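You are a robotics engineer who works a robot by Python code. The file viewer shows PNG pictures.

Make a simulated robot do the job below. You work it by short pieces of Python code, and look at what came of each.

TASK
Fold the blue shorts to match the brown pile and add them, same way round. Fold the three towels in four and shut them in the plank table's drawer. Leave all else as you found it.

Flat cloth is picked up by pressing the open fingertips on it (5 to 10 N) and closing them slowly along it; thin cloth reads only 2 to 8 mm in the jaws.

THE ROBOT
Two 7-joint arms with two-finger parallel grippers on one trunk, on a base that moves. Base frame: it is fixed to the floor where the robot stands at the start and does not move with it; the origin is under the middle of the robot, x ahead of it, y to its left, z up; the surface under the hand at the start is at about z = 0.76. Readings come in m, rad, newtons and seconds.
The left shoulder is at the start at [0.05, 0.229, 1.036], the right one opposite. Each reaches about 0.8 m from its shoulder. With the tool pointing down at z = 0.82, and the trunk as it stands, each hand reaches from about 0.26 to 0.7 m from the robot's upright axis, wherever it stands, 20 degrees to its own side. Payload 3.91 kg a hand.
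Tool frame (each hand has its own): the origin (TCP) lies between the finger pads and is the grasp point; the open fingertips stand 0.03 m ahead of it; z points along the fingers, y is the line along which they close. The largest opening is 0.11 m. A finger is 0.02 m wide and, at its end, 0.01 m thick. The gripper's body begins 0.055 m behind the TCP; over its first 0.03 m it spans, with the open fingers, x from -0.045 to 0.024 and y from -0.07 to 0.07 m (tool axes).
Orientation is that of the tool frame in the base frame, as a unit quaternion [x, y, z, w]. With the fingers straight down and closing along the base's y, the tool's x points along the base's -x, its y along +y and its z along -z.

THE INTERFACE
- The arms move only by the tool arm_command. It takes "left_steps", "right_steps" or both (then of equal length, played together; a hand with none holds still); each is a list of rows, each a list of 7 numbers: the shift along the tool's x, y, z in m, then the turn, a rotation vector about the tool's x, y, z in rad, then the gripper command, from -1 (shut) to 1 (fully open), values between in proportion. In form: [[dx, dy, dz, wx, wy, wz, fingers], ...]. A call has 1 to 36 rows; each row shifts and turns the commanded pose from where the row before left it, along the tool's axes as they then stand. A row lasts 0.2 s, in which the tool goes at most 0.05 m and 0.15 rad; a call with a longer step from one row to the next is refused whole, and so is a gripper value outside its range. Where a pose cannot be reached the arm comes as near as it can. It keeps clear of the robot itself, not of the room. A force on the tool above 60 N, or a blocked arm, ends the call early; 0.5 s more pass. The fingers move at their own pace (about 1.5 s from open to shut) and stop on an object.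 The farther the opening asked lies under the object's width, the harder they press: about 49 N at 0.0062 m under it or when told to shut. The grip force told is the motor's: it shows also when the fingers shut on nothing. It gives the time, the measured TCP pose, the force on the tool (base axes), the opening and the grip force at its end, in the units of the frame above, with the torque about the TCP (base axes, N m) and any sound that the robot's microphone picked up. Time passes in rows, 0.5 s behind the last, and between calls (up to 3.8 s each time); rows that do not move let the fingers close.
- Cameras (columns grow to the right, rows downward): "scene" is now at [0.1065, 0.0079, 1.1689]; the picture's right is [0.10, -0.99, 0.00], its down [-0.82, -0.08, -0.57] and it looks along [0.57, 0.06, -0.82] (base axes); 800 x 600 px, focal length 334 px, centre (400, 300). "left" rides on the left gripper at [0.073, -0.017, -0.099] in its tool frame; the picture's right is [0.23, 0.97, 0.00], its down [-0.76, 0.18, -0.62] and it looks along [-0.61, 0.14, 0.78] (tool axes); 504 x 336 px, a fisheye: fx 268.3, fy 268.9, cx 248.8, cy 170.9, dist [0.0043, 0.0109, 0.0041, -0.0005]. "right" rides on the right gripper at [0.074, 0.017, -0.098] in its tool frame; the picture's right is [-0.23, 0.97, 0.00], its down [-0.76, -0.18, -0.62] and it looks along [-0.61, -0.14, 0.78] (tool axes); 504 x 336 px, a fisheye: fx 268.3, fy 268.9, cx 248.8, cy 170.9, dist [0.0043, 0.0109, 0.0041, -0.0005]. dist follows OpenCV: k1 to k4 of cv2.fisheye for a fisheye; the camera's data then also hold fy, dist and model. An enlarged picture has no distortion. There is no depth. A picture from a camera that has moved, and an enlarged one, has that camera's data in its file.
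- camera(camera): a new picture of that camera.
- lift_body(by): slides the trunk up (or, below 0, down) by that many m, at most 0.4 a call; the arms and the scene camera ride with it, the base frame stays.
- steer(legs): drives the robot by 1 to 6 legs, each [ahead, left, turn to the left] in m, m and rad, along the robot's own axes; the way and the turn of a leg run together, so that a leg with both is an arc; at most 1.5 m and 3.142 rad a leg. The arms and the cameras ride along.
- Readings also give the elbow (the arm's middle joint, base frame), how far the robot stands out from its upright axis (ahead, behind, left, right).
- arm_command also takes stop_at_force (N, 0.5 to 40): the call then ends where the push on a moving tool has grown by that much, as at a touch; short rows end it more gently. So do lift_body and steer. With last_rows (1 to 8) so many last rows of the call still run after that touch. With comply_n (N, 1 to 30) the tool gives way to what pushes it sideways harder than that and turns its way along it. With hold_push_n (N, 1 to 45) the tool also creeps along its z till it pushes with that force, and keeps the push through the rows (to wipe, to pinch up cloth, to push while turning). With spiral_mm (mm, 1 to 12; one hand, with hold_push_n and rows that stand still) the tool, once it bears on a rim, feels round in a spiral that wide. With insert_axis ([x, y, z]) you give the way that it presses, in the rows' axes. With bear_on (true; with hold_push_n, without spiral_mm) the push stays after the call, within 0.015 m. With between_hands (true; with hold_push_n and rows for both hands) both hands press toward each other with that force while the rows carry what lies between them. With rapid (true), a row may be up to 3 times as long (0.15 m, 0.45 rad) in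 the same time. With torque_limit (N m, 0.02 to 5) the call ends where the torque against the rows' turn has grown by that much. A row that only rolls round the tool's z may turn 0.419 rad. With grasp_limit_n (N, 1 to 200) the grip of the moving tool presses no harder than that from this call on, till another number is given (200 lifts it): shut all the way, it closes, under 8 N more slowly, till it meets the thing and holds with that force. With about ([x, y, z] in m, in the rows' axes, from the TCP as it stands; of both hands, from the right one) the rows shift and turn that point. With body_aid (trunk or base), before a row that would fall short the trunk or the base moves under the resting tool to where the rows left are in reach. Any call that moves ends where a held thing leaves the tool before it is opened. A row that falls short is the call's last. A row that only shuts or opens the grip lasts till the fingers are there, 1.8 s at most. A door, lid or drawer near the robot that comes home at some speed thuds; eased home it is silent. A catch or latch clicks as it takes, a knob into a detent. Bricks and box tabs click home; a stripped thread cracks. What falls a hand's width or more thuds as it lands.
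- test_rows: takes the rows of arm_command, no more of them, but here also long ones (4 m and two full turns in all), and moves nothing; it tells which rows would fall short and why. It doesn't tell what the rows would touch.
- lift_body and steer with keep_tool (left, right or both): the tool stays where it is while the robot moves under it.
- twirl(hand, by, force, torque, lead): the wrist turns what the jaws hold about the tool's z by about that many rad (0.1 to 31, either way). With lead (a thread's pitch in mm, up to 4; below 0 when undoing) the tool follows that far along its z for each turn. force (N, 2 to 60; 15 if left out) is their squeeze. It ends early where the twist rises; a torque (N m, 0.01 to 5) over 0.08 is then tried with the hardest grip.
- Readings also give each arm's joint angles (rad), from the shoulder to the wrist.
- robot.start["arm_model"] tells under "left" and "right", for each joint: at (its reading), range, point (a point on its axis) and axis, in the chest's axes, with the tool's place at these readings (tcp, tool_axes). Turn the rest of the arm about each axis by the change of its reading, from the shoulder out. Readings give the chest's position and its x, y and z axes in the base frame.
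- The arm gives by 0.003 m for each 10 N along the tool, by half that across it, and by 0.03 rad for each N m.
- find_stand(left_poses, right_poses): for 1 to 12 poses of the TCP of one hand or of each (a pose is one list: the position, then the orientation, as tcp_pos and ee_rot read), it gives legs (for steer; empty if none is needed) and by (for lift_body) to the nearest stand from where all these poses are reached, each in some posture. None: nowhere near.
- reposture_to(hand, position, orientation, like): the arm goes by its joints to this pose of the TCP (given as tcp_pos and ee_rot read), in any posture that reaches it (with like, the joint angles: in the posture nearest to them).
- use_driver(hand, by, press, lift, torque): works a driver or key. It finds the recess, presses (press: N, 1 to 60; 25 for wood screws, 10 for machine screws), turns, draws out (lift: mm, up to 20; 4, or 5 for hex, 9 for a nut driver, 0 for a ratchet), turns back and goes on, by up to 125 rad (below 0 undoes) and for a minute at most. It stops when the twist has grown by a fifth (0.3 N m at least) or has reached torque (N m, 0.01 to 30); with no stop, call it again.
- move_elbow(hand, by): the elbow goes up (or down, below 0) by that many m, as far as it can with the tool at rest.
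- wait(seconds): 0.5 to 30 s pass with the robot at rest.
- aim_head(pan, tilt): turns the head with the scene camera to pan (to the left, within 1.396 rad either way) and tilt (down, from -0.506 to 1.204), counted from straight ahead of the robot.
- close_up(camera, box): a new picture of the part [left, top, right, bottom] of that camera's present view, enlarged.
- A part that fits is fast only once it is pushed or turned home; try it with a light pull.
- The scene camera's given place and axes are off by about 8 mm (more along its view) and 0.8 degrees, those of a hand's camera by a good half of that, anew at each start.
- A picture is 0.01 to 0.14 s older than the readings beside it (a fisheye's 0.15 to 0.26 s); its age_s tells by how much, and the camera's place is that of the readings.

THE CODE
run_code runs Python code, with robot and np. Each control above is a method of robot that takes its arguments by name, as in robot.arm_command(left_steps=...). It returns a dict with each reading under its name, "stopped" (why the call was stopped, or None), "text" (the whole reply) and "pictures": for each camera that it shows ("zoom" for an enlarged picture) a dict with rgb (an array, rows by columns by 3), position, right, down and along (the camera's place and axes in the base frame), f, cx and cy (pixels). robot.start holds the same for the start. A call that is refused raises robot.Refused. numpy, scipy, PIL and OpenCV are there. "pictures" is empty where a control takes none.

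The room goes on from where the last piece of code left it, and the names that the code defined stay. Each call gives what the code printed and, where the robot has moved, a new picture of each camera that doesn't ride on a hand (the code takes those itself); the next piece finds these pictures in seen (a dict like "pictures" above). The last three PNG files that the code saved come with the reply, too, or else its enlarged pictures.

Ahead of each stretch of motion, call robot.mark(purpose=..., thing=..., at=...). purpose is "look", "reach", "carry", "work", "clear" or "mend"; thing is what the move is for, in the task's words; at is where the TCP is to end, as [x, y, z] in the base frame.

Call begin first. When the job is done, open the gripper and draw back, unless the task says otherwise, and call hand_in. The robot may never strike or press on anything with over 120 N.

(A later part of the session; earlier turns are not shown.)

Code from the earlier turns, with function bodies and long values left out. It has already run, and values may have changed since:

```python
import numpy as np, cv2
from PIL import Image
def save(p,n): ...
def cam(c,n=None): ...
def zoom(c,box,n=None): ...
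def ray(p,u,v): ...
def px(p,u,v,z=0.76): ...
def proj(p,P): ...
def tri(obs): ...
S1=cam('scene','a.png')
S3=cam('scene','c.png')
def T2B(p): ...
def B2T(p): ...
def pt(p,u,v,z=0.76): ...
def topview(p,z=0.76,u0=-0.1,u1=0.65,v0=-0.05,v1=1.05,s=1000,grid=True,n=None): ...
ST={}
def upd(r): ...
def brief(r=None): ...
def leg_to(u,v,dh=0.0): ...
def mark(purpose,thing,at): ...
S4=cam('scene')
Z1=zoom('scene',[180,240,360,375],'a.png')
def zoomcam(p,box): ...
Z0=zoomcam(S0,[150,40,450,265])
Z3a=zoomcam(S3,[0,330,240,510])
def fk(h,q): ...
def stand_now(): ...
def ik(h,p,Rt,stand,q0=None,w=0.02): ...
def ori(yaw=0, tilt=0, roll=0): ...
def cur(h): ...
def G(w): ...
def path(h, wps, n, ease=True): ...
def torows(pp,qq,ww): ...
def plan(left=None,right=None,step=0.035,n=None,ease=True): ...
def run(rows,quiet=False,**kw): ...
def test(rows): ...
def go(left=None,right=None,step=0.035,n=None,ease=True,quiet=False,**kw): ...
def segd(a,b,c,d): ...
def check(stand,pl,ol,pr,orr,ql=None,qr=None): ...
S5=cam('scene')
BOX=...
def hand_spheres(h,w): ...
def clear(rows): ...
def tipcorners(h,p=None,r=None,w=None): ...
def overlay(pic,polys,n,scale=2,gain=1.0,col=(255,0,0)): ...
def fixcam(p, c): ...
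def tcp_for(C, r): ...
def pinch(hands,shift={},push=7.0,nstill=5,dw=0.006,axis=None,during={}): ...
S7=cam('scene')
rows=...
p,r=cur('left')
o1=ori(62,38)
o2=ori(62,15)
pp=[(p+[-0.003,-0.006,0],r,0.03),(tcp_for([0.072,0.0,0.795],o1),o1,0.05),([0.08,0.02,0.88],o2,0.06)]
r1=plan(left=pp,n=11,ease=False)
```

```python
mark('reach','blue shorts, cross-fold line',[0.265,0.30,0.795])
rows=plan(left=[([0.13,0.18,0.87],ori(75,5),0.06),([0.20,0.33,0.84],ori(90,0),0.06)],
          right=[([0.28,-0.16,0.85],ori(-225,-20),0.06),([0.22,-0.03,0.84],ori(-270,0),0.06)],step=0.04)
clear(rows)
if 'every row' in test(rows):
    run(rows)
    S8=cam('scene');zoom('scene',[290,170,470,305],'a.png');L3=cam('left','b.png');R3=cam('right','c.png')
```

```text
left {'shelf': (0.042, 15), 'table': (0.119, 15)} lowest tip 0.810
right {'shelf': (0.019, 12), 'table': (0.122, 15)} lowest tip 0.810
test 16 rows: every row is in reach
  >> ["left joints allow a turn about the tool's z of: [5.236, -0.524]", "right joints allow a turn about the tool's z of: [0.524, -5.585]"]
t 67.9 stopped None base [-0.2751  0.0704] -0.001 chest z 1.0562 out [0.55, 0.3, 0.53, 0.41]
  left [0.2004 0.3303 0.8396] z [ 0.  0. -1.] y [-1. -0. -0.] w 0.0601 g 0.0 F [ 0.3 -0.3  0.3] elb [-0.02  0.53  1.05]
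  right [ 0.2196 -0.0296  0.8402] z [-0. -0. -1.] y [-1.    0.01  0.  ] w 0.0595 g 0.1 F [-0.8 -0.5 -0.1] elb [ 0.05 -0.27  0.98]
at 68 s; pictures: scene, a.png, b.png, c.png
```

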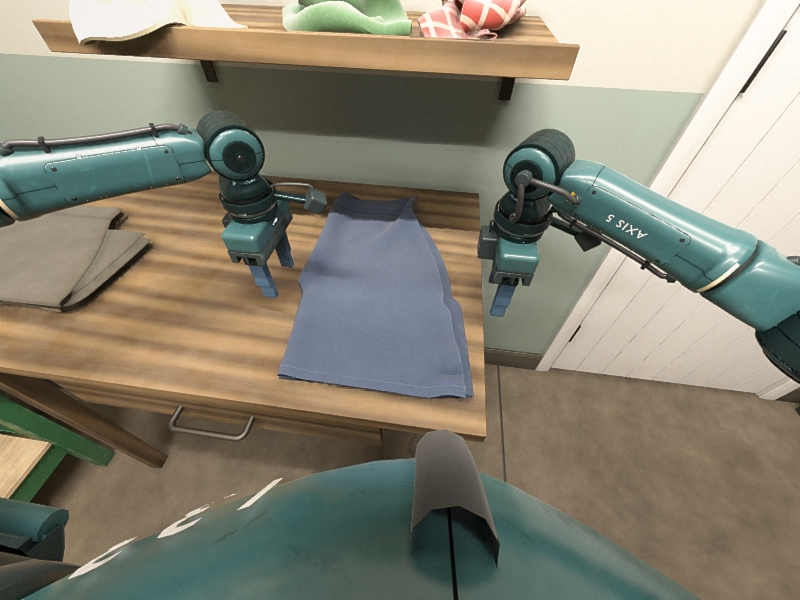

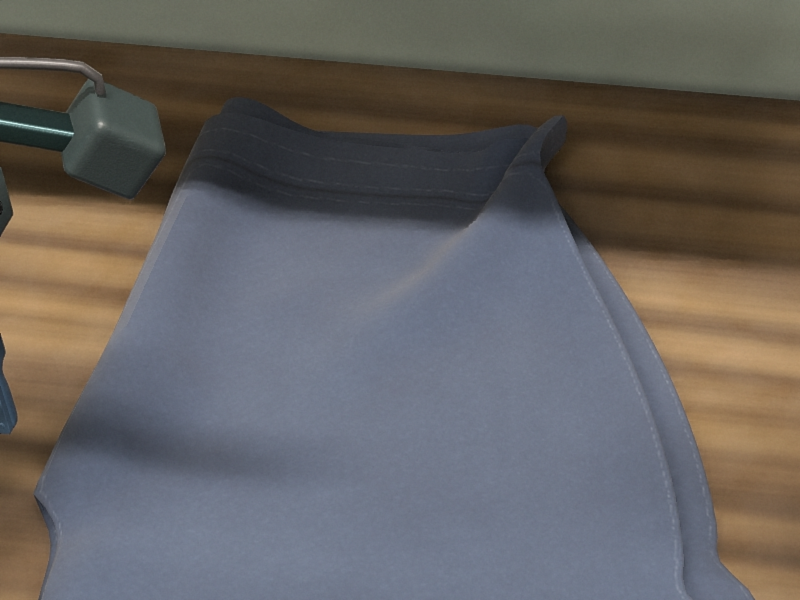

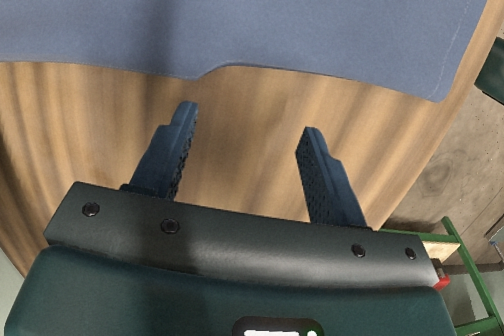

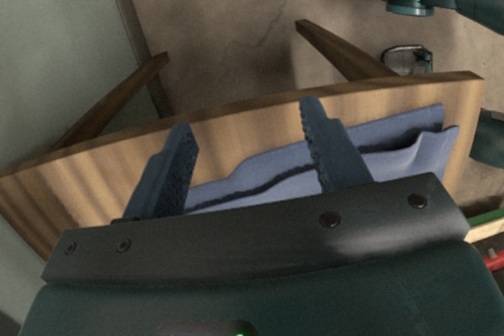

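```python
topview(fixcam(S8,'scene'),z=0.765,u0=-0.02,u1=0.6,v0=-0.05,v1=0.42,s=1400,n='a.png')
topview(fixcam(L3,'left'),z=0.767,u0=0.0,u1=0.45,v0=0.18,v1=0.42,s=1600,n='b.png')
topview(fixcam(R3,'right'),z=0.764,u0=0.0,u1=0.45,v0=-0.05,v1=0.15,s=1600,n='c.png');
Z1f=fixcam(Z1,'scene');Z0f=fixcam(Z0,'scene');Z3f=fixcam(Z3a,'scene');S5f=fixcam(S5,'scene')
for n,o in dict(frontleft=[(Z1f,38,440),(Z0f,102,237),(S5f,25,377)],frontright=[(Z1f,588,513),(Z0f,379,333),(Z3f,420,432),(S5f,211,380)],hem1=[(Z1f,719,219),(Z0f,531,220),(Z3f,681,206)],waistR=[(Z1f,584,113),(Z0f,476,156),(Z3f,604,143),(S5f,221,270)],waistL=[(Z1f,274,82),(S5f,126,269)]).items():
    X,e=tri(o);print(n,B2T(X),e)
```

```text
frontleft [0.1131 0.9489 0.7888] [0.0002, 0.0014, 0.0016]
frontright [0.1136 0.6766 0.7849] [0.0007, 0.0013, 0.003, 0.0021]
hem1 [0.3113 0.667  0.7811] [0.0006, 0.0019, 0.0024]
waistR [0.3784 0.7656 0.7853] [0.0005, 0.002, 0.0012, 0.0012]
waistL [0.372  0.9524 0.7915] [0.0002, 0.0002]
at 68 s; pictures: a.png, b.png, c.png
```

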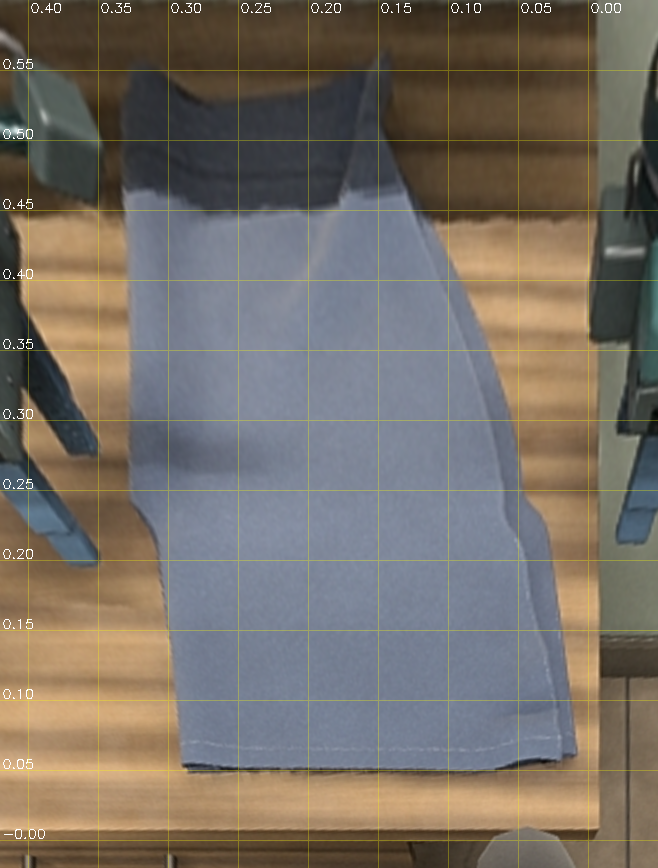

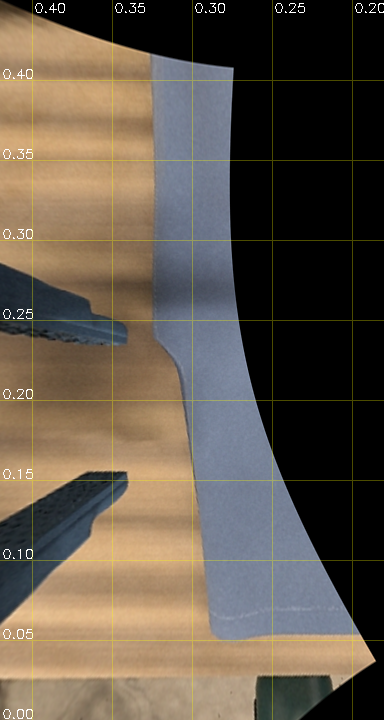

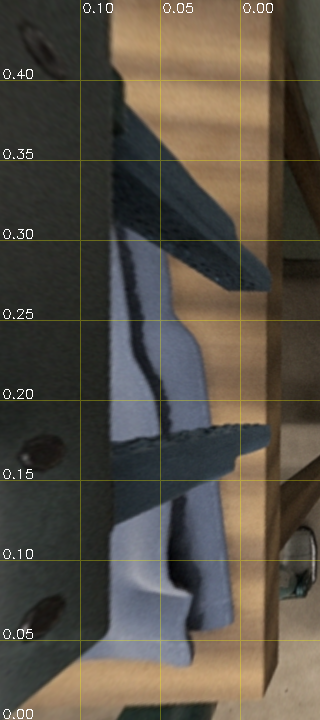

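```python
rows=plan(left=[([0.25,0.305,0.812],ori(90,0),0.075),([0.268,0.302,0.803],ori(90,0),0.08)],
          right=[([0.25,0.07,0.815],ori(90,0),0.075),([0.268,0.088,0.803],ori(90,0),0.08)],step=0.025)
clear(rows)
if 'every row' in test(rows):
    run(rows)
    r=pinch(['left','right'],push=8.5,nstill=3,dw=0.007)
    cam('left','a.png');cam('right','b.png');zoom('scene',[260,200,520,395],'c.png')
```

```text
left {'shelf': (0.021, 5), 'table': (0.082, 5)} lowest tip 0.773
right {'shelf': (0.019, 3), 'table': (0.082, 5)} lowest tip 0.773
test 6 rows: every row is in reach
  >> ["left joints allow a turn about the tool's z of: [5.236, -0.698]", "right joints allow a turn about the tool's z of: [0.524, -5.411]"]
t 69.5 stopped None base [-0.2751  0.0704] -0.001 chest z 1.0578 out [0.6, 0.3, 0.47, 0.3]
  left [0.267  0.3012 0.8039] z [-0. -0. -1.] y [-1. -0.  0.] w 0.0801 g 0.0 F [-0.2 -0.2  0. ] elb [0.03 0.48 1.04]
  right [0.2677 0.0884 0.8037] z [-0.    0.01 -1.  ] y [-1. -0.  0.] w 0.0796 g 0.1 F [-0.8 -0.3  0. ] elb [ 0.08 -0.14  0.98]
  >> ["left joints allow a turn about the tool's z of: [5.236, -0.698]", "right joints allow a turn about the tool's z of: [0.524, -5.411]"]
t 74.4 stopped None base [-0.2751  0.0704] -0.001 chest z 1.0575 out [0.6, 0.3, 0.47, 0.3]
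  left [0.2685 0.3003 0.799 ] z [ 0.01 -0.   -1.  ] y [-1.    0.   -0.01] w 0.0075 g 43.1 F [ 2.8 -1.1  9.6] elb [0.03 0.48 1.03]
  right [0.2672 0.0883 0.7981] z [ 0.    0.01 -1.  ] y [-1.   -0.01 -0.  ] w 0.0093 g 48.3 F [-0.7 -0.2  8.6] elb [ 0.08 -0.14  0.98]
at 74 s; pictures: scene, a.png, b.png, c.png
```

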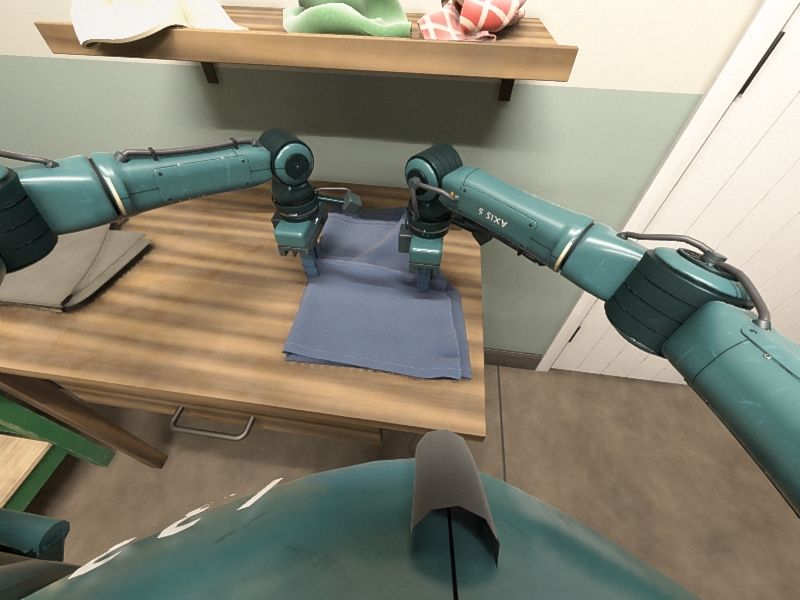

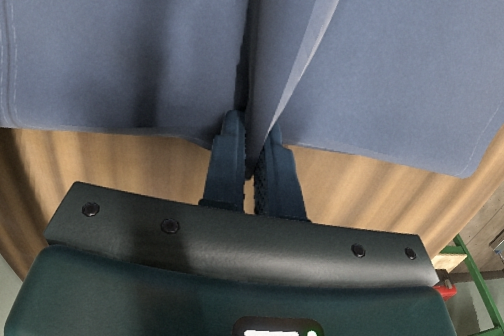

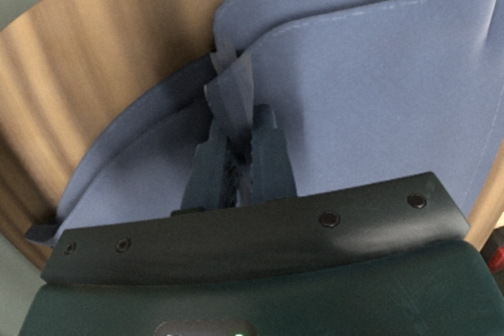

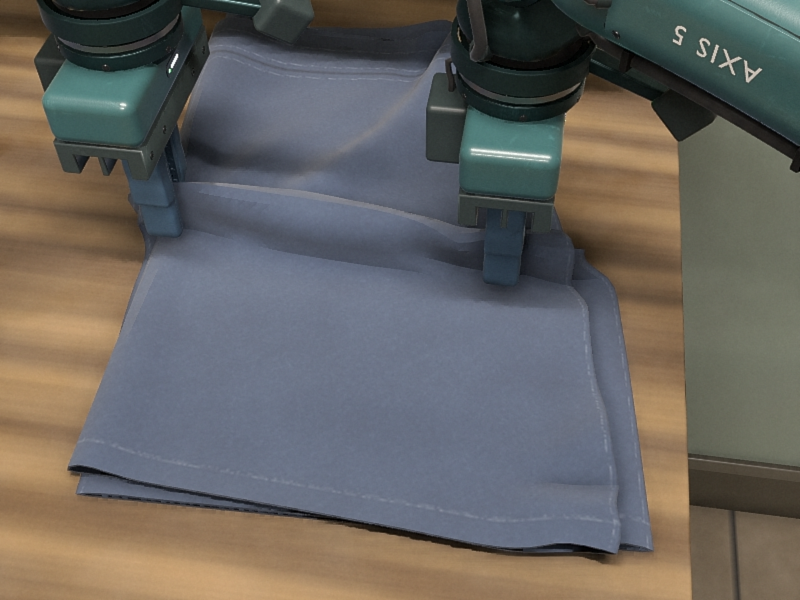

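```python
mark('carry','blue shorts onto brown pile',[0.13,0.93,0.83])
rows=plan(left=[([0.25,0.30,0.825],None,0),([0.20,0.30,0.865],None,0),([0.16,0.30,0.90],ori(90,0),0)],
          right=[([0.25,0.088,0.825],None,0),([0.20,0.088,0.865],None,0),([0.16,0.088,0.90],ori(90,0),0)],step=0.022)
clear(rows)
if 'every row' in test(rows):
    run(rows)
    brief(robot.lift_body(by=0.19))
    S9=cam('scene');zoom('scene',[230,190,530,415],'a.png')
S1f=fixcam(S1,'scene');S4f=fixcam(S4,'scene')
for z in(0.9,0.95,1.0,1.05): print(z,'vise top',pt(S1f,602,201,z),pt(S4f,72,290,z),'handle',pt(S4f,128,312,z),pt(S4f,50,398,z))
```

```text
left {'shelf': (0.012, 1), 'table': (0.091, 0)} lowest tip 0.782
right {'shelf': (0.011, 1), 'table': (0.091, 0)} lowest tip 0.782
test 7 rows: every row is in reach
  >> ["left joints allow a turn about the tool's z of: [5.411, -0.349]", "right joints allow a turn about the tool's z of: [0.0, -5.934]"]
t 76.3 stopped None base [-0.2751  0.0704] -0.001 chest z 1.0578 out [0.49, 0.3, 0.52, 0.32]
  left [0.1603 0.3    0.8953] z [-0.02  0.   -1.  ] y [-1.    0.    0.02] w 0.0073 g 42.8 F [ 0.5 -1.1 -0.3] elb [-0.02  0.54  1.07]
  right [0.1612 0.0884 0.8959] z [-0. -0. -1.] y [-1. -0.  0.] w 0.0092 g 48.0 F [-0.2  1.2 -0.4] elb [ 0.08 -0.2   1.03]
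t 79.3 stopped None base [-0.2751  0.0704] -0.001 chest z 1.2477 out [0.49, 0.3, 0.52, 0.32]
  left [0.161  0.301  1.0846] z [-0.02  0.   -1.  ] y [-1.    0.    0.02] w 0.0073 g 43.3 F [ 0.2 -1.  -1.1] elb [-0.02  0.54  1.26]
  right [0.1606 0.0889 1.0843] z [-0. -0. -1.] y [-1. -0.  0.] w 0.0092 g 47.0 F [-0.4  0.8 -0.9] elb [ 0.08 -0.2   1.21]
0.9 vise top [0.3378 1.4771 0.9   ] [0.1229 1.1436 0.9   ] handle [0.0878 0.9985 0.9   ] [-0.083   1.0005  0.9   ]
0.95 vise top [0.2181 1.283  0.95  ] [0.0857 1.071  0.95  ] handle [0.0543 0.9411 0.95  ] [-0.0987  0.9428  0.95  ]
1.0 vise top [0.0984 1.0888 1.    ] [0.0484 0.9984 1.    ] handle [0.0207 0.8837 1.    ] [-0.1144  0.8852  1.    ]
1.05 vise top [-0.0213  0.8946  1.05  ] [0.0112 0.9258 1.05  ] handle [-0.0129  0.8263  1.05  ] [-0.1301  0.8276  1.05  ]
at 81 s; pictures: scene, a.png
```

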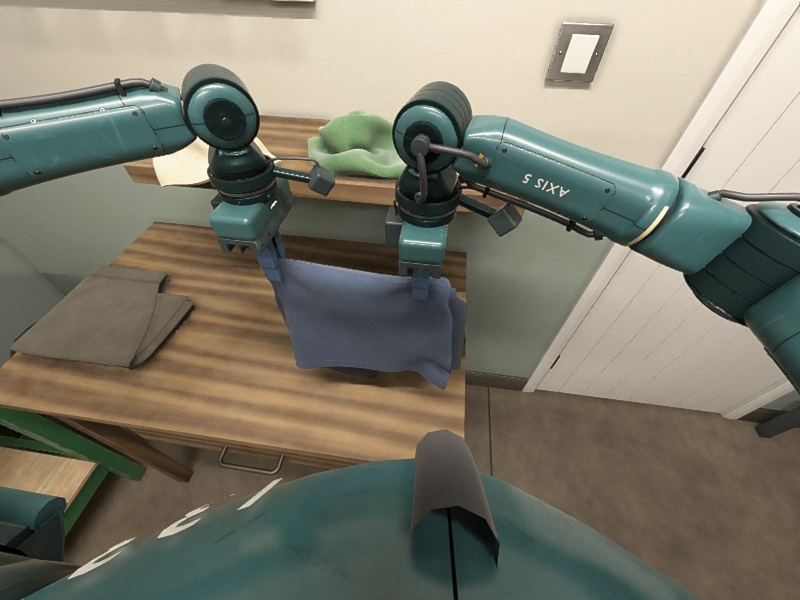

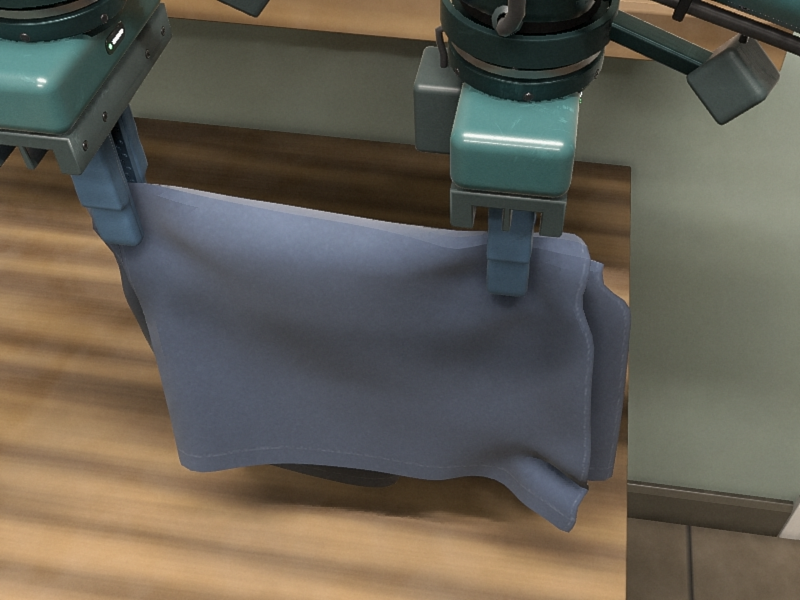

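```python
brief(robot.steer(legs=[leg_to(-0.265,0.55,0.0)]))
brief(robot.steer(legs=[leg_to(-0.26,0.56,np.radians(18))],keep_tool='both'))
brief(robot.aim_head(pan=0.35,tilt=0.85))
S10=cam('scene');Zv=zoom('scene',[60,250,340,460],'a.png')
```

```text
t 89.5 stopped None base [-0.2676  0.556 ] 0.008 chest z 1.2477 out [0.49, 0.3, 0.52, 0.32]
  left [0.1663 0.7877 1.0851] z [-0.01  0.   -1.  ] y [-1.   -0.01  0.01] w 0.0073 g 43.2 F [ 0.1 -1.5 -1.4] elb [-0.02  1.02  1.26]
  right [0.1679 0.5761 1.0853] z [-0. -0. -1.] y [-1.   -0.01  0.  ] w 0.0092 g 46.7 F [-0.8  0.6 -1.1] elb [0.09 0.29 1.22]
t 91.9 stopped None base [-0.2649  0.5546] 0.145 chest z 1.2477 out [0.52, 0.3, 0.48, 0.36]
  left [0.1663 0.786  1.085 ] z [-0.02  0.   -1.  ] y [-1.   -0.    0.02] w 0.0073 g 43.1 F [ 0.1 -0.4 -1.4] elb [-0.03  1.01  1.26]
  right [0.1685 0.5747 1.0853] z [-0.01 -0.   -1.  ] y [-1.   -0.01  0.01] w 0.0092 g 48.3 F [-0.2  0.2 -1.6] elb [0.12 0.3  1.16]
t 93.4 stopped None base [-0.2649  0.5546] 0.147 chest z 1.2477 out [0.52, 0.3, 0.48, 0.36]
  left [0.1665 0.7864 1.0849] z [-0.02  0.   -1.  ] y [-1.   -0.    0.02] w 0.0073 g 43.3 F [ 0.1 -0.4 -1.2] elb [-0.03  1.01  1.26]
  right [0.1685 0.5749 1.0852] z [-0.01 -0.   -1.  ] y [-1.   -0.01  0.01] w 0.0092 g 47.2 F [-0.3  0.2 -1.6] elb [0.12 0.3  1.16]
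at 93 s; pictures: scene, a.png
```

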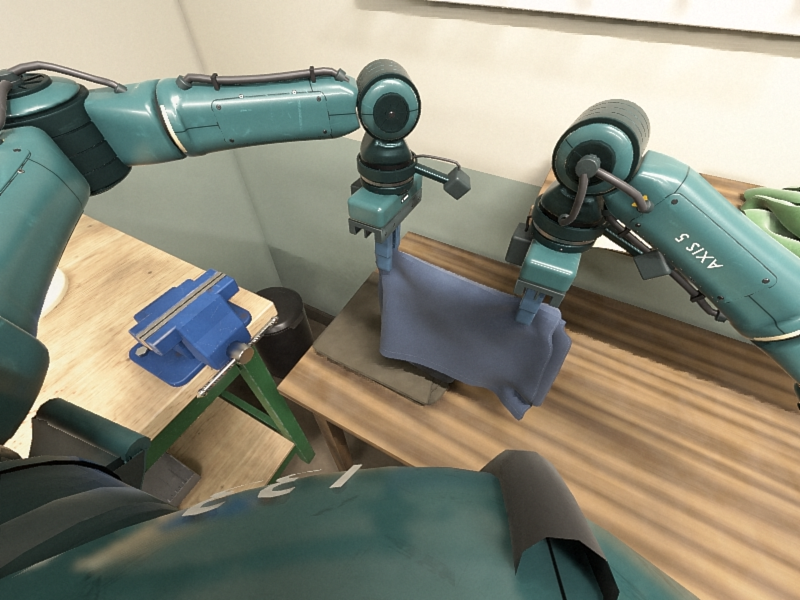

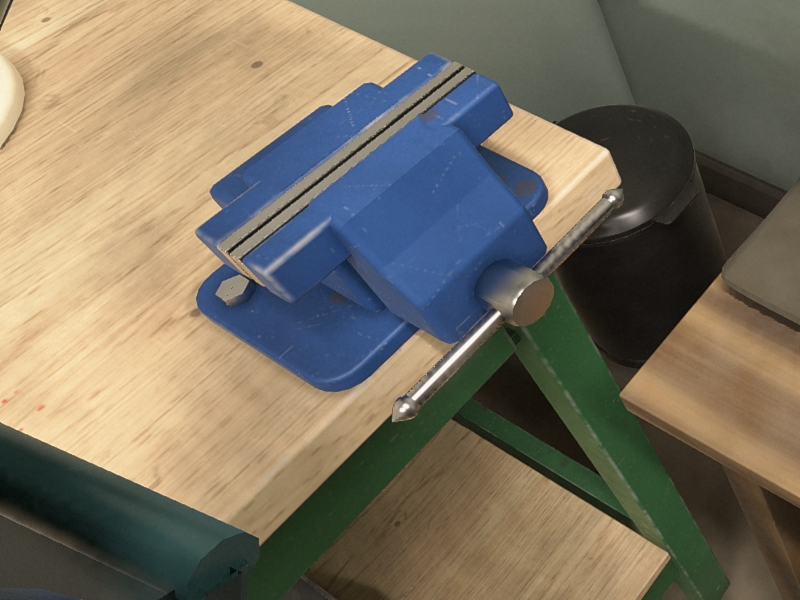

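```python
print(ST['right_joint angles'],ST['left_joint angles'])
Zvf=fixcam(Zv,'scene');S10f=fixcam(S10,'scene')
for n,o in dict(hfar=[(Zvf,618,194),(S4f,127,313)],hnear=[(Zvf,398,414),(S4f,51,397)],hub=[(Zvf,532,303),(S4f,98,352)],jawfar=[(Zvf,498,83),(S4f,66,281)],benchcorner=[(Zvf,608,151),(S4f,128,303)],tabFL=[(Zvf,620,395),(S4f,159,388)],pileFL=[(Zvf,722,272),(Z1f,38,440)]).items():
    X,e=tri(o);print(n,B2T(X),e)
```

```text
[1.23, 0.291, -1.072, 1.733, -1.85, 2.002, 3.007] [1.632, 0.717, -1.564, 1.773, 1.635, -1.621, 2.489]
hfar [0.0587 0.9515 0.9409] [0.0006, 0.0006]
hnear [-0.1006  0.9389  0.9547] [0.0024, 0.0024]
hub [-0.0236  0.9332  0.9498] [0.0005, 0.0005]
jawfar [0.0586 1.0147 1.006 ] [0.0015, 0.0015]
benchcorner [0.1066 1.0146 0.8996] [0.0018, 0.0018]
tabFL [0.0075 0.9625 0.7647] [0.0017, 0.0017]
pileFL [0.1151 0.9529 0.7845] [0.0004, 0.0004]
at 93 s; pictures: none, as the robot has not moved
```

```python
z1=fixcam(zoom('scene',[440,60,720,420]),'scene'); z2=fixcam(zoom('scene',[300,40,580,400]),'scene')
def circles(pic,h,n):
    p,r=cur(h); c,rad=hand_spheres(h,ST[h+'_width']); C=T2B(r.apply(c)+p); im=pic['rgb'].copy()
    for X,a in zip(C,rad):
        q=proj(pic,X)[0]; d=(X-pic['position'])@pic['along']; cv2.circle(im,(int(q[0]),int(q[1])),max(2,int(a/d*pic['f'])),(255,0,0),1)
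    for b in('shelf',):
        lo,hi=BOX[b]; q=proj(pic,T2B([[lo[0],0.3,hi[2]],[lo[0],hi[1],hi[2]],[hi[0],hi[1],hi[2]],[hi[0],hi[1],lo[2]],[lo[0],hi[1],lo[2]],[lo[0],0.3,lo[2]]])); cv2.polylines(im,[q.astype(np.int32)],False,(255,255,0),1)
    Image.fromarray(im).save(n)
circles(z1,'right','a.png');circles(z2,'left','b.png')
S9f=fixcam(S9,'scene');S8f=fixcam(S8,'scene');S7f=fixcam(S7,'scene');S3f=fixcam(S3,'scene')
for n,o in dict(shelfRtop=[(S4f,762,186),(S3f,554,248),(S5f,741,97),(S7f,678,87),(S8f,579,45)],shelfRbot=[(S4f,749,206),(S3f,552,265),(S5f,730,125),(S7f,661,120),(S8f,568,81)],shelfLtop=[(S4f,348,155),(S3f,193,242),(S5f,220,92),(S7f,176,45),(S8f,34,22)],shelfLbot=[(S4f,350,174),(S3f,196,259),(S5f,226,121),(S7f,186,71),(S8f,52,52)]).items():
    X,e=tri(o);print(n,B2T(X),e)
```

```text
shelfRtop [ 0.3271 -0.0511  1.1112] [0.0013, 0.0021, 0.0009, 0.0017, 0.0005]
shelfRbot [ 0.3161 -0.0484  1.0807] [0.0012, 0.0033, 0.0014, 0.0016, 0.0018]
shelfLtop [0.3105 0.6181 1.1166] [0.0049, 0.0017, 0.0037, 0.0008, 0.0026]
shelfLbot [0.31   0.619  1.0842] [0.0054, 0.0016, 0.0061, 0.0008, 0.0016]
at 93 s; pictures: a.png, b.png
```

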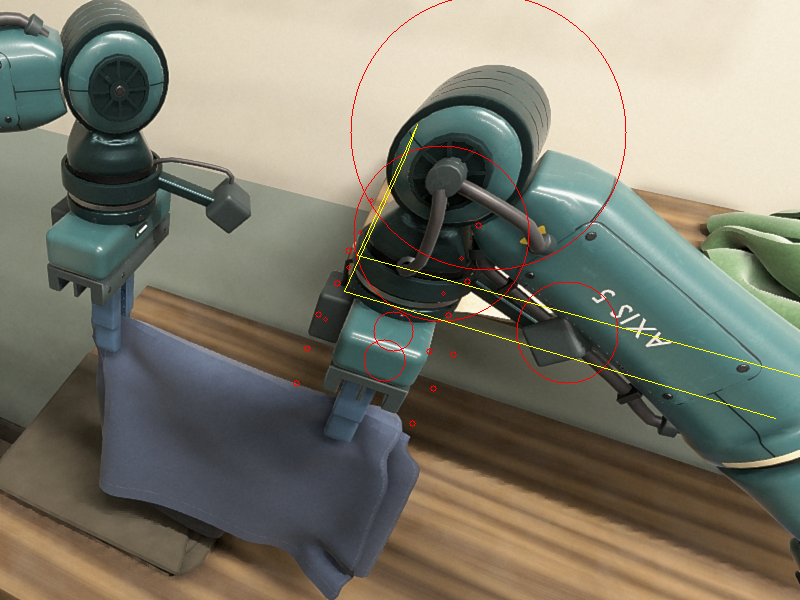

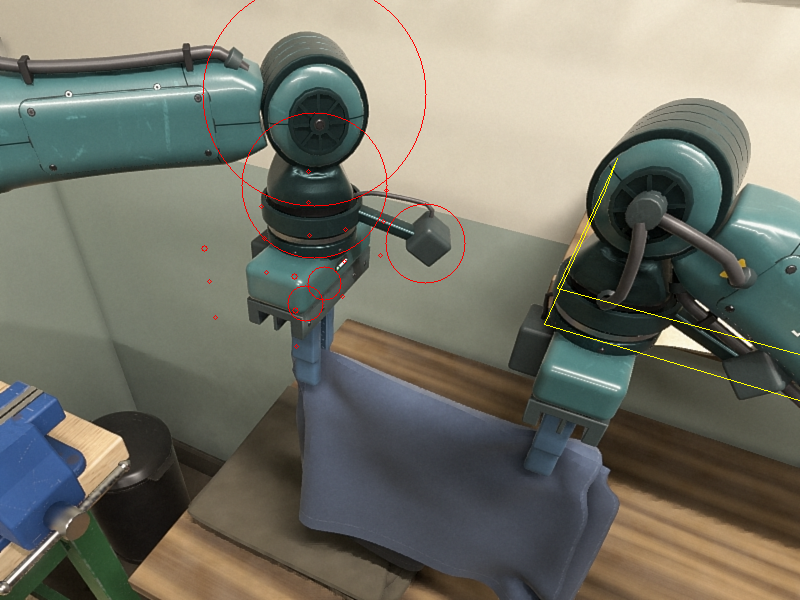

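```python
BOX={'shelf':([0.31,-0.052,1.079],[0.62,0.622,1.117]),'table':([0.005,-0.008,0.72],[0.61,0.967,0.763]),'wall':([0.61,-2,0],[1,3,3]),
     'visehandle':([-0.11,0.92,0.935],[0.067,1.0,0.965]),'vise':([-0.11,0.97,0.85],[0.065,1.3,1.012]),'bench':([-1.5,0.995,0.85],[0.11,1.6,0.9])}
def hand_spheres(h,w):
    s=-1 if h=='left' else 1
    S=[([0,0,-0.19],0.055),([0,0,-0.125],0.038),([0.078,0.017*s,-0.103],0.021)]
    for x in(-0.024,0.024):
        for y in(-0.053,0,0.053):
            for z in(-0.055,-0.08,-0.10): S.append(([x,y,z],0.002))
    for y in(-0.022,0.022):
        for z in(-0.06,-0.10): S.append(([-0.045,y,z],0.002))
    for y in(-1,1): S.append(([0,y*(w/2+0.006),-0.06],0.014))
    return np.array([a for a,b in S]),np.array([b for a,b in S])
def tw(tip,r,w=0): return (np.array(tip,float)-r.apply([0,0,0.03]),r,w)
oL0=ori(90,0,28);oR0=ori(90,-8,42)
rows=plan(left=[tw([0.22,0.915,1.05],ori(90,0,12)),tw([0.395,0.929,1.03],oL0)],
          right=[tw([0.225,0.703,1.05],ori(90,-3,18)),tw([0.395,0.717,1.03],oR0)],step=0.028)
clear(rows);t=test(rows)
for s,tipz,rl,rr in ((0.395,1.03,28,42),(0.30,0.95,20,35),(0.22,0.875,10,28),(0.15,0.80,0,20)):
    a=tw([s,0.929,tipz],ori(90,0,rl));b=tw([s,0.717,tipz],ori(90,0,rr)); check(stand_now(),a[0],a[1],b[0],b[1])
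```

```text
left {'vise': (0.141, 4)} lowest tip 1.025
right {'shelf': (0.015, 10)} lowest tip 1.022
test 11 rows: every row is in reach
[-0.26  0.55  0.15  1.25] l q[ 1.53  0.59 -1.57  0.98  1.43 -1.06  1.85] e0.000/0.00 elb[-0.    0.98  1.24] | r q[ 1.25 -0.22 -1.12  0.82 -2.81  1.36  2.67] e0.000/0.00 elb[0.09 0.46 1.16] gap 0.21
[-0.26  0.55  0.15  1.25] l q[ 1.4   0.8  -1.6   1.35  1.33 -1.08  2.03] e0.000/0.00 elb[-0.05  1.03  1.21] | r q[ 1.03 -0.14 -1.19  1.15 -2.83  1.53  2.82] e0.000/0.00 elb[0.07 0.44 1.1 ] gap 0.21
[-0.26  0.55  0.15  1.25] l q[ 1.27  0.89 -1.62  1.48  1.31 -1.12  2.08] e0.000/0.00 elb[-0.08  1.04  1.18] | r q[ 0.87 -0.12 -1.27  1.27 -2.83  1.57  2.93] e0.000/0.00 elb[0.05 0.42 1.05] gap 0.21
[-0.26  0.55  0.15  1.25] l q[ 1.12  0.89 -1.65  1.47  1.31 -1.12  2.08] e0.000/0.00 elb[-0.09  1.04  1.15] | r q[ 0.71 -0.13 -1.31  1.25 -2.83  1.52  2.97] e0.000/0.01 elb[0.01 0.42 1.02] gap 0.21
at 93 s; pictures: scene
```

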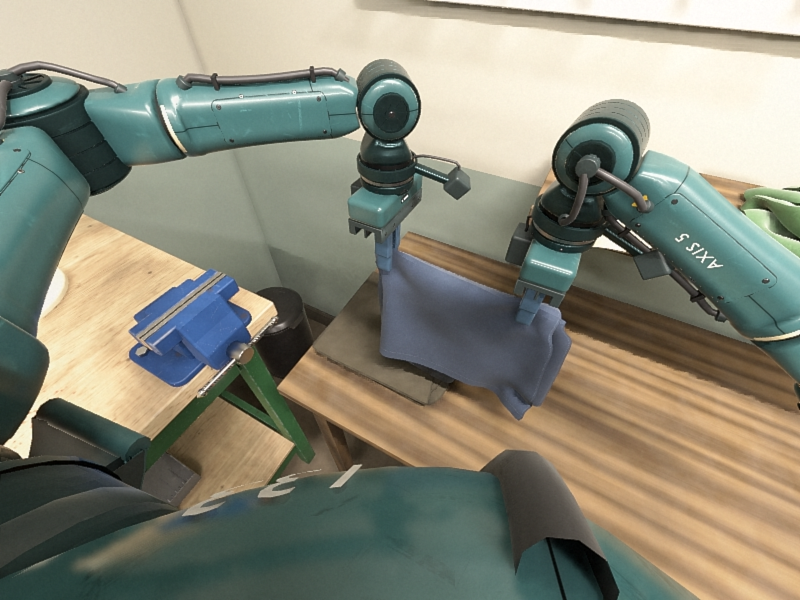

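```python
oL0=ori(90,0,28);oR0=ori(90,-11,44)
rows=plan(left=[tw([0.22,0.917,1.05],ori(90,0,12)),tw([0.39,0.929,1.03],oL0)],
          right=[tw([0.225,0.705,1.05],ori(90,-4,18)),tw([0.39,0.717,1.03],oR0)],step=0.025)
clear(rows)
if 'every row' in test(rows):
    run(rows)
    S11=cam('scene');zoom('scene',[290,190,570,400],'a.png');cam('left','b.png');cam('right','c.png')
```

```text
left {'vise': (0.14, 4)} lowest tip 1.025
right {'shelf': (0.023, 12)} lowest tip 1.021
test 13 rows: every row is in reach
  >> ["left joints allow a turn about the tool's z of: [4.887, -1.047]", "right joints allow a turn about the tool's z of: [0.349, -5.76]"]
t 96.5 stopped None base [-0.2649  0.5546] 0.147 chest z 1.247 out [0.71, 0.3, 0.45, 0.3]
  left [0.3753 0.9288 1.0562] z [ 0.47  0.   -0.88] y [-0.88  0.   -0.47] w 0.0073 g 42.7 F [ 0.3 -0.2 -1.4] elb [-0.01  0.99  1.23]
  right [0.3697 0.7207 1.0518] z [ 0.7  -0.14 -0.71] y [-0.72 -0.14 -0.68] w 0.0089 g 46.7 F [ 1.  -0.4 -0.3] elb [0.09 0.49 1.21]
at 99 s; pictures: scene, a.png, b.png, c.png
```

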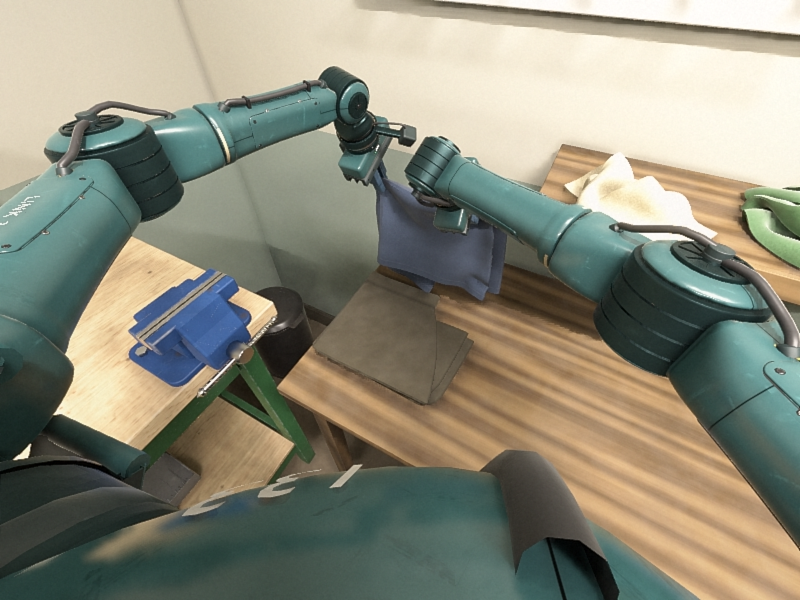

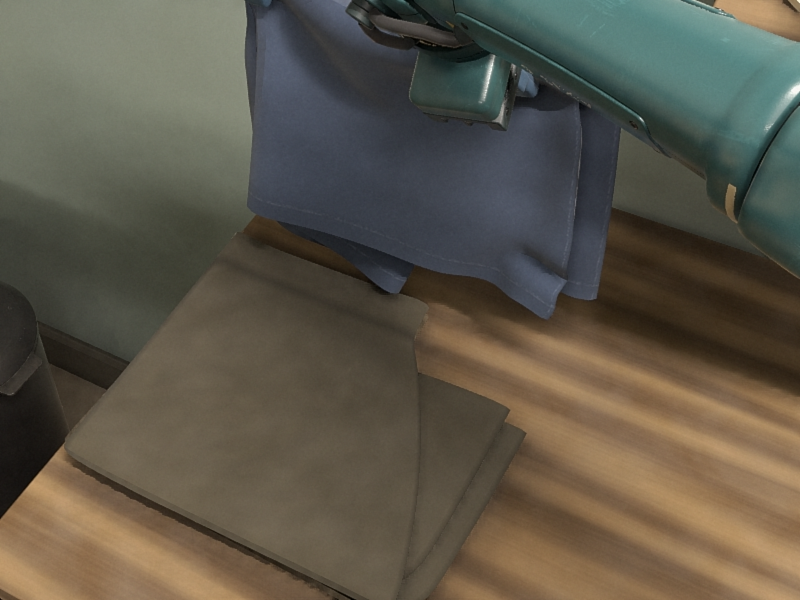

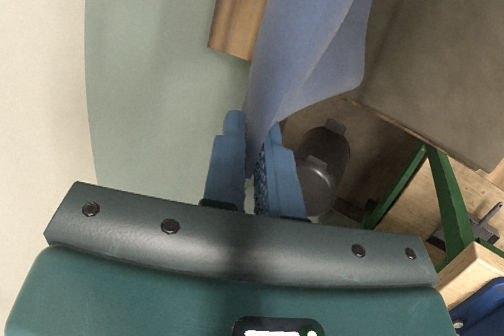

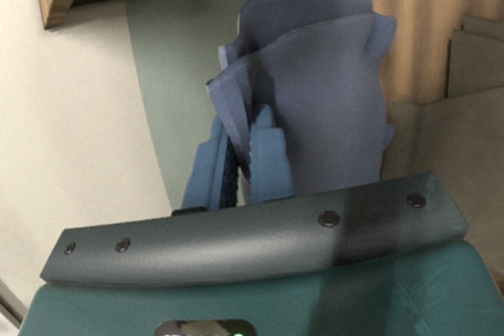

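```python
za=fixcam(zoom('scene',[290,190,570,400]),'scene');rr=fixcam(cam('right'),'right');ll=fixcam(cam('left'),'left')
for n,o in dict(waist=[(za,398,293),(rr,393,128)],hemout=[(za,548,317),(rr,393,18)],hemin=[(za,248,208),(ll,363,84)],pileWL=[(za,236,233),(ll,354,100)],pileFL=[(za,64,450),(ll,500,172)]).items():
    X,e=tri(o);print(n,B2T(X),e)
```

```text
waist [0.372  0.7955 0.7896] [0.0012, 0.0012]
hemout [0.3737 0.6627 0.8255] [0.0046, 0.0046]
hemin [0.3419 0.9202 0.8559] [0.0027, 0.0027]
pileWL [0.3466 0.9456 0.8146] [0.0048, 0.0048]
pileFL [0.1051 0.9421 0.7943] [0.0016, 0.0016]
at 100 s; pictures: 150_zoom.png
```

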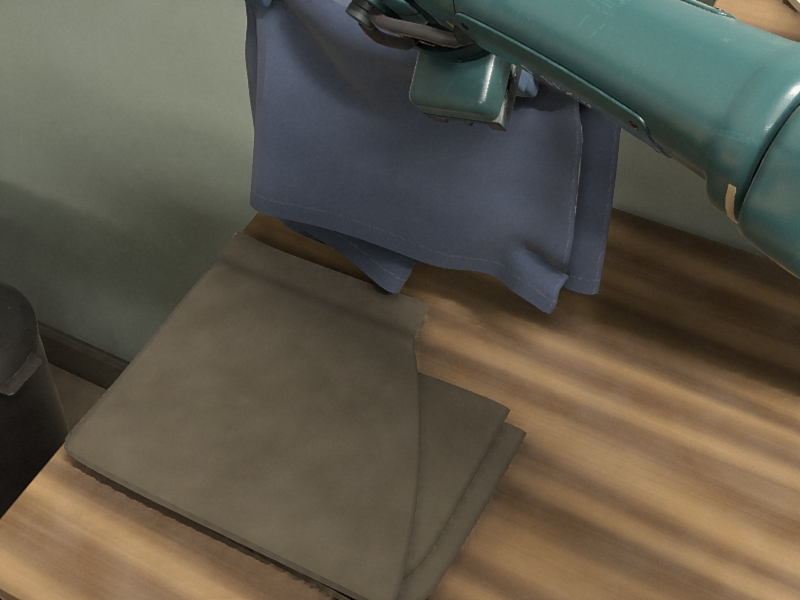

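```python
def both(u,z,rl,rr,tr=0,tl=0,vl=0.927): return tw([u,vl,z],ori(90,tl,rl)),tw([u,vl-0.212,z],ori(90,tr,rr))
W=[both(0.418,1.028,31,47,-11),both(0.405,1.012,31,47,-11),both(0.365,1.003,29,44,-9),both(0.32,0.98,24,39,-5),both(0.27,0.935,17,33,0),both(0.215,0.872,10,28)]
rows=plan(left=[w[0] for w in W],right=[w[1] for w in W],step=0.014,ease=False)
clear(rows)
if 'every row' in test(rows):
    run(rows)
    S12=cam('scene');zoom('scene',[290,220,570,430],'a.png');cam('left','b.png');cam('right','c.png')
```

```text
left {'visehandle': (0.075, 20), 'vise': (0.076, 20), 'bench': (0.072, 20)} lowest tip 0.870
right {'shelf': (0.01, 1)} lowest tip 0.867
test 21 rows: every row is in reach
  >> ["left joints allow a turn about the tool's z of: [5.061, -0.873]", "right joints allow a turn about the tool's z of: [0.0, -6.283]"]
t 104.4 stopped None base [-0.2649  0.5546] 0.147 chest z 1.2473 out [0.57, 0.3, 0.52, 0.3]
  left [0.2108 0.9271 0.9013] z [ 0.18 -0.   -0.98] y [-0.98 -0.   -0.18] w 0.0073 g 43.0 F [ 0.2 -0.  -0.4] elb [-0.08  1.04  1.19]
  right [0.2006 0.7177 0.8987] z [ 0.47 -0.   -0.88] y [-0.88  0.   -0.47] w 0.0089 g 46.3 F [ 0.4 -0.9 -0.1] elb [0.06 0.42 1.07]
at 105 s; pictures: scene, a.png, b.png, c.png
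```

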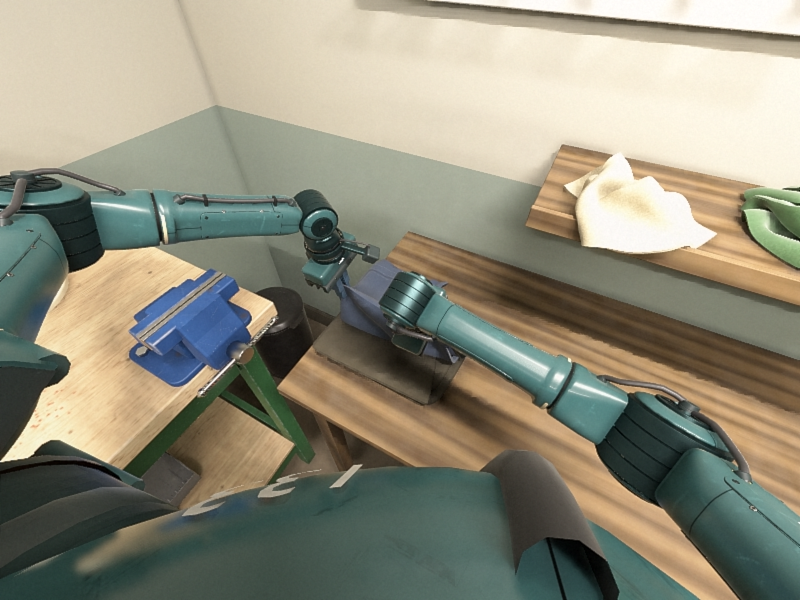

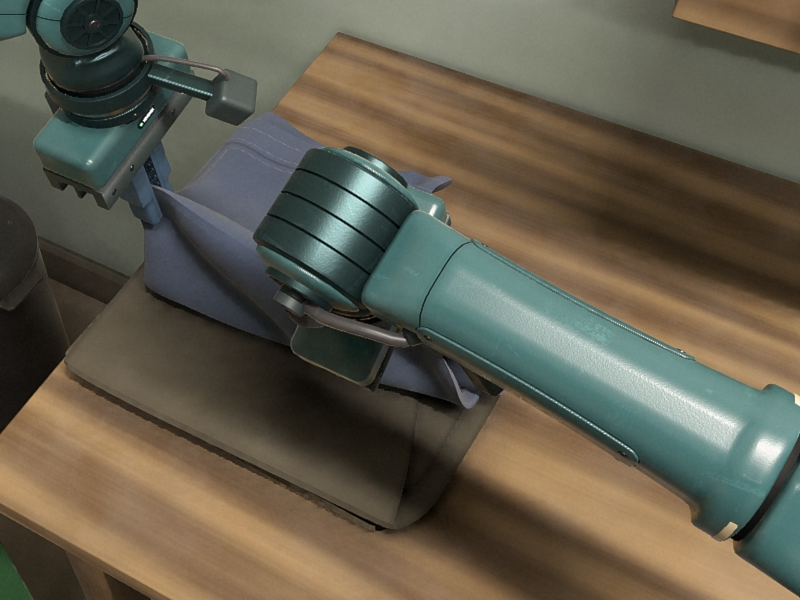

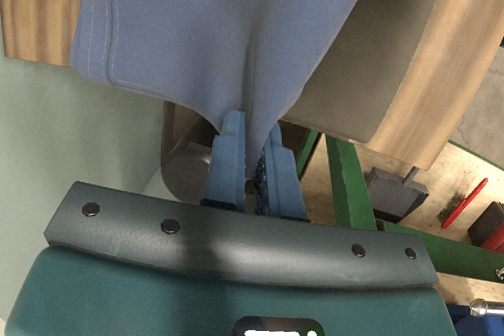

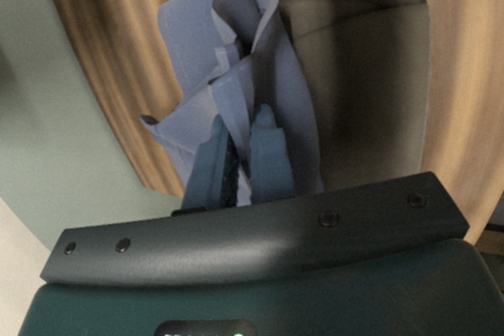

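```python
za=fixcam(zoom('scene',[290,220,570,430]),'scene');ll=fixcam(cam('left'),'left');rr=fixcam(cam('right'),'right')
X,e=tri([(za,272,112),(ll,72,68)]);print('waist spine',B2T(X),e, pt(ll,72,68,0.805),pt(ll,370,143,0.785))
zoom('right',[110,0,360,220],'a.png');zoom('scene',[390,290,490,365],'b.png');zoom('left',[40,0,400,200],'c.png');
```

```text
waist spine [0.4742 0.9799 0.7384] [0.0026, 0.0026] [0.4046 0.9471 0.805 ] [0.1091 0.95   0.785 ]
at 105 s; pictures: a.png, b.png, c.png
```

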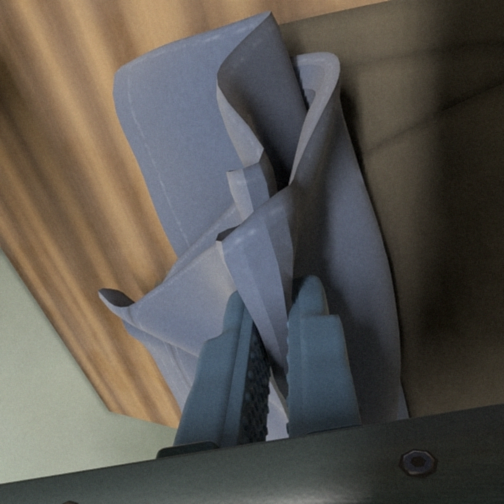

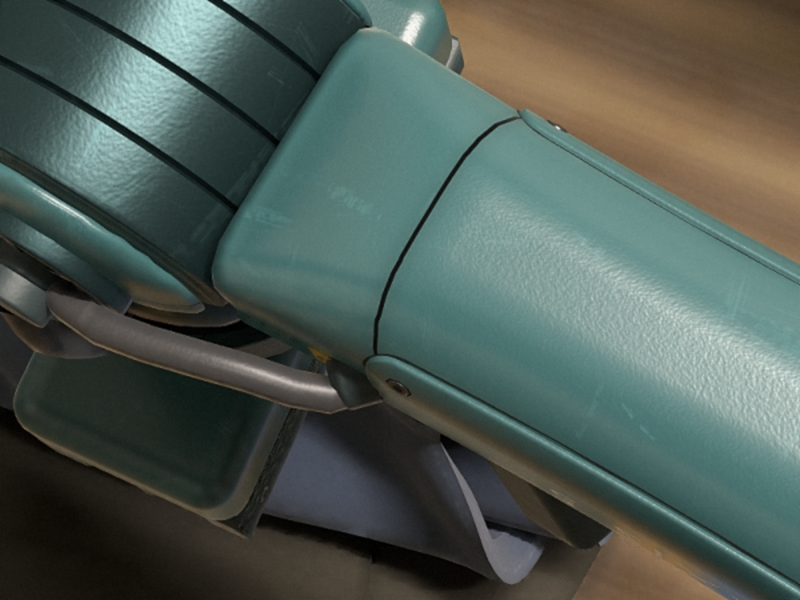

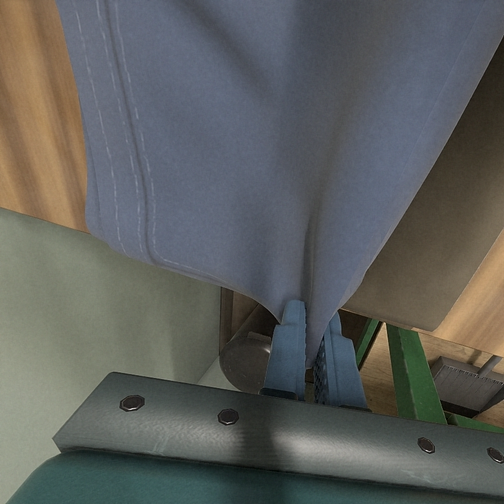

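```python
W=[both(0.172,0.835,5,28,0,3),both(0.140,0.808,1,28,0,7)]
rows=plan(left=[w[0] for w in W],right=[w[1] for w in W],step=0.014)
clear(rows)
if 'every row' in test(rows):
    run(rows)
    S12=cam('scene');zoom('scene',[260,220,540,430],'a.png');ll=fixcam(cam('left','b.png'),'left');rr=fixcam(cam('right','c.png'),'right')
```

```text
left {'table': (0.12, 7), 'visehandle': (0.016, 7), 'vise': (0.034, 7), 'bench': (0.033, 7)} lowest tip 0.807
right {'table': (0.093, 7)} lowest tip 0.803
test 8 rows: right hand would fall short: row 4, 5, 6, 8 (row 4: joint 5, 7 at its end (1 is at the shoulder); short by 0.009 m and 0.017 rad; another posture of the arm reaches the last pose; with body_aid the robot looks for a place from which the rows are in reach)
at 105 s; pictures: scene
```

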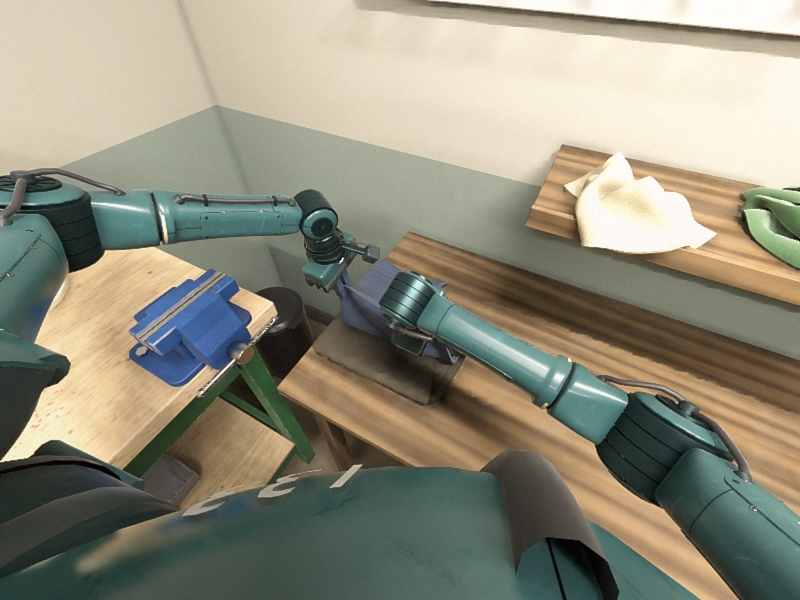

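```python
ok=None
for yaw,tr,rr_ in ((90,0,18),(95,5,22),(96,8,18),(98,10,12),(100,10,8)):
    rows=plan(left=[tw([0.172,0.927,0.835],ori(90,3,3)),tw([0.141,0.927,0.808],ori(90,8,-2))],
              right=[tw([0.172,0.715,0.835],ori((90+yaw)/2,tr/2,(28+rr_)/2)),tw([0.141,0.715,0.808],ori(yaw,tr,rr_))],step=0.014)
    if 'every row' in test(rows): ok=rows; print(yaw,tr,rr_); break
clear(rows)
if ok:
    run(rows)
    S12=cam('scene');zoom('scene',[260,220,540,430],'a.png');ll=fixcam(cam('left','b.png'),'left');rr=fixcam(cam('right','c.png'),'right')
```

```text
test 7 rows: every row is in reach
90 0 18
left {'table': (0.12, 6), 'visehandle': (0.024, 6), 'vise': (0.039, 6), 'bench': (0.036, 6)} lowest tip 0.806
right {'table': (0.107, 6)} lowest tip 0.805
  >> ["left joints allow a turn about the tool's z of: [5.236, -0.698]", "right joints allow a turn about the tool's z of: [0.0, -6.283]"]
t 106.4 stopped None base [-0.2649  0.5547] 0.145 chest z 1.2475 out [0.52, 0.3, 0.52, 0.3]
  left [0.1445 0.9215 0.8409] z [-0.03  0.14 -0.99] y [-1.   -0.01  0.03] w 0.0076 g 43.9 F [ 3.1 -0.4  5.6] elb [-0.08  1.04  1.17]
  right [0.1326 0.7143 0.8368] z [ 0.31  0.   -0.95] y [-0.95  0.   -0.31] w 0.0092 g 47.0 F [ 1.9 -0.1  1.7] elb [0.02 0.42 1.03]
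at 106 s; pictures: scene, a.png, b.png, c.png
```

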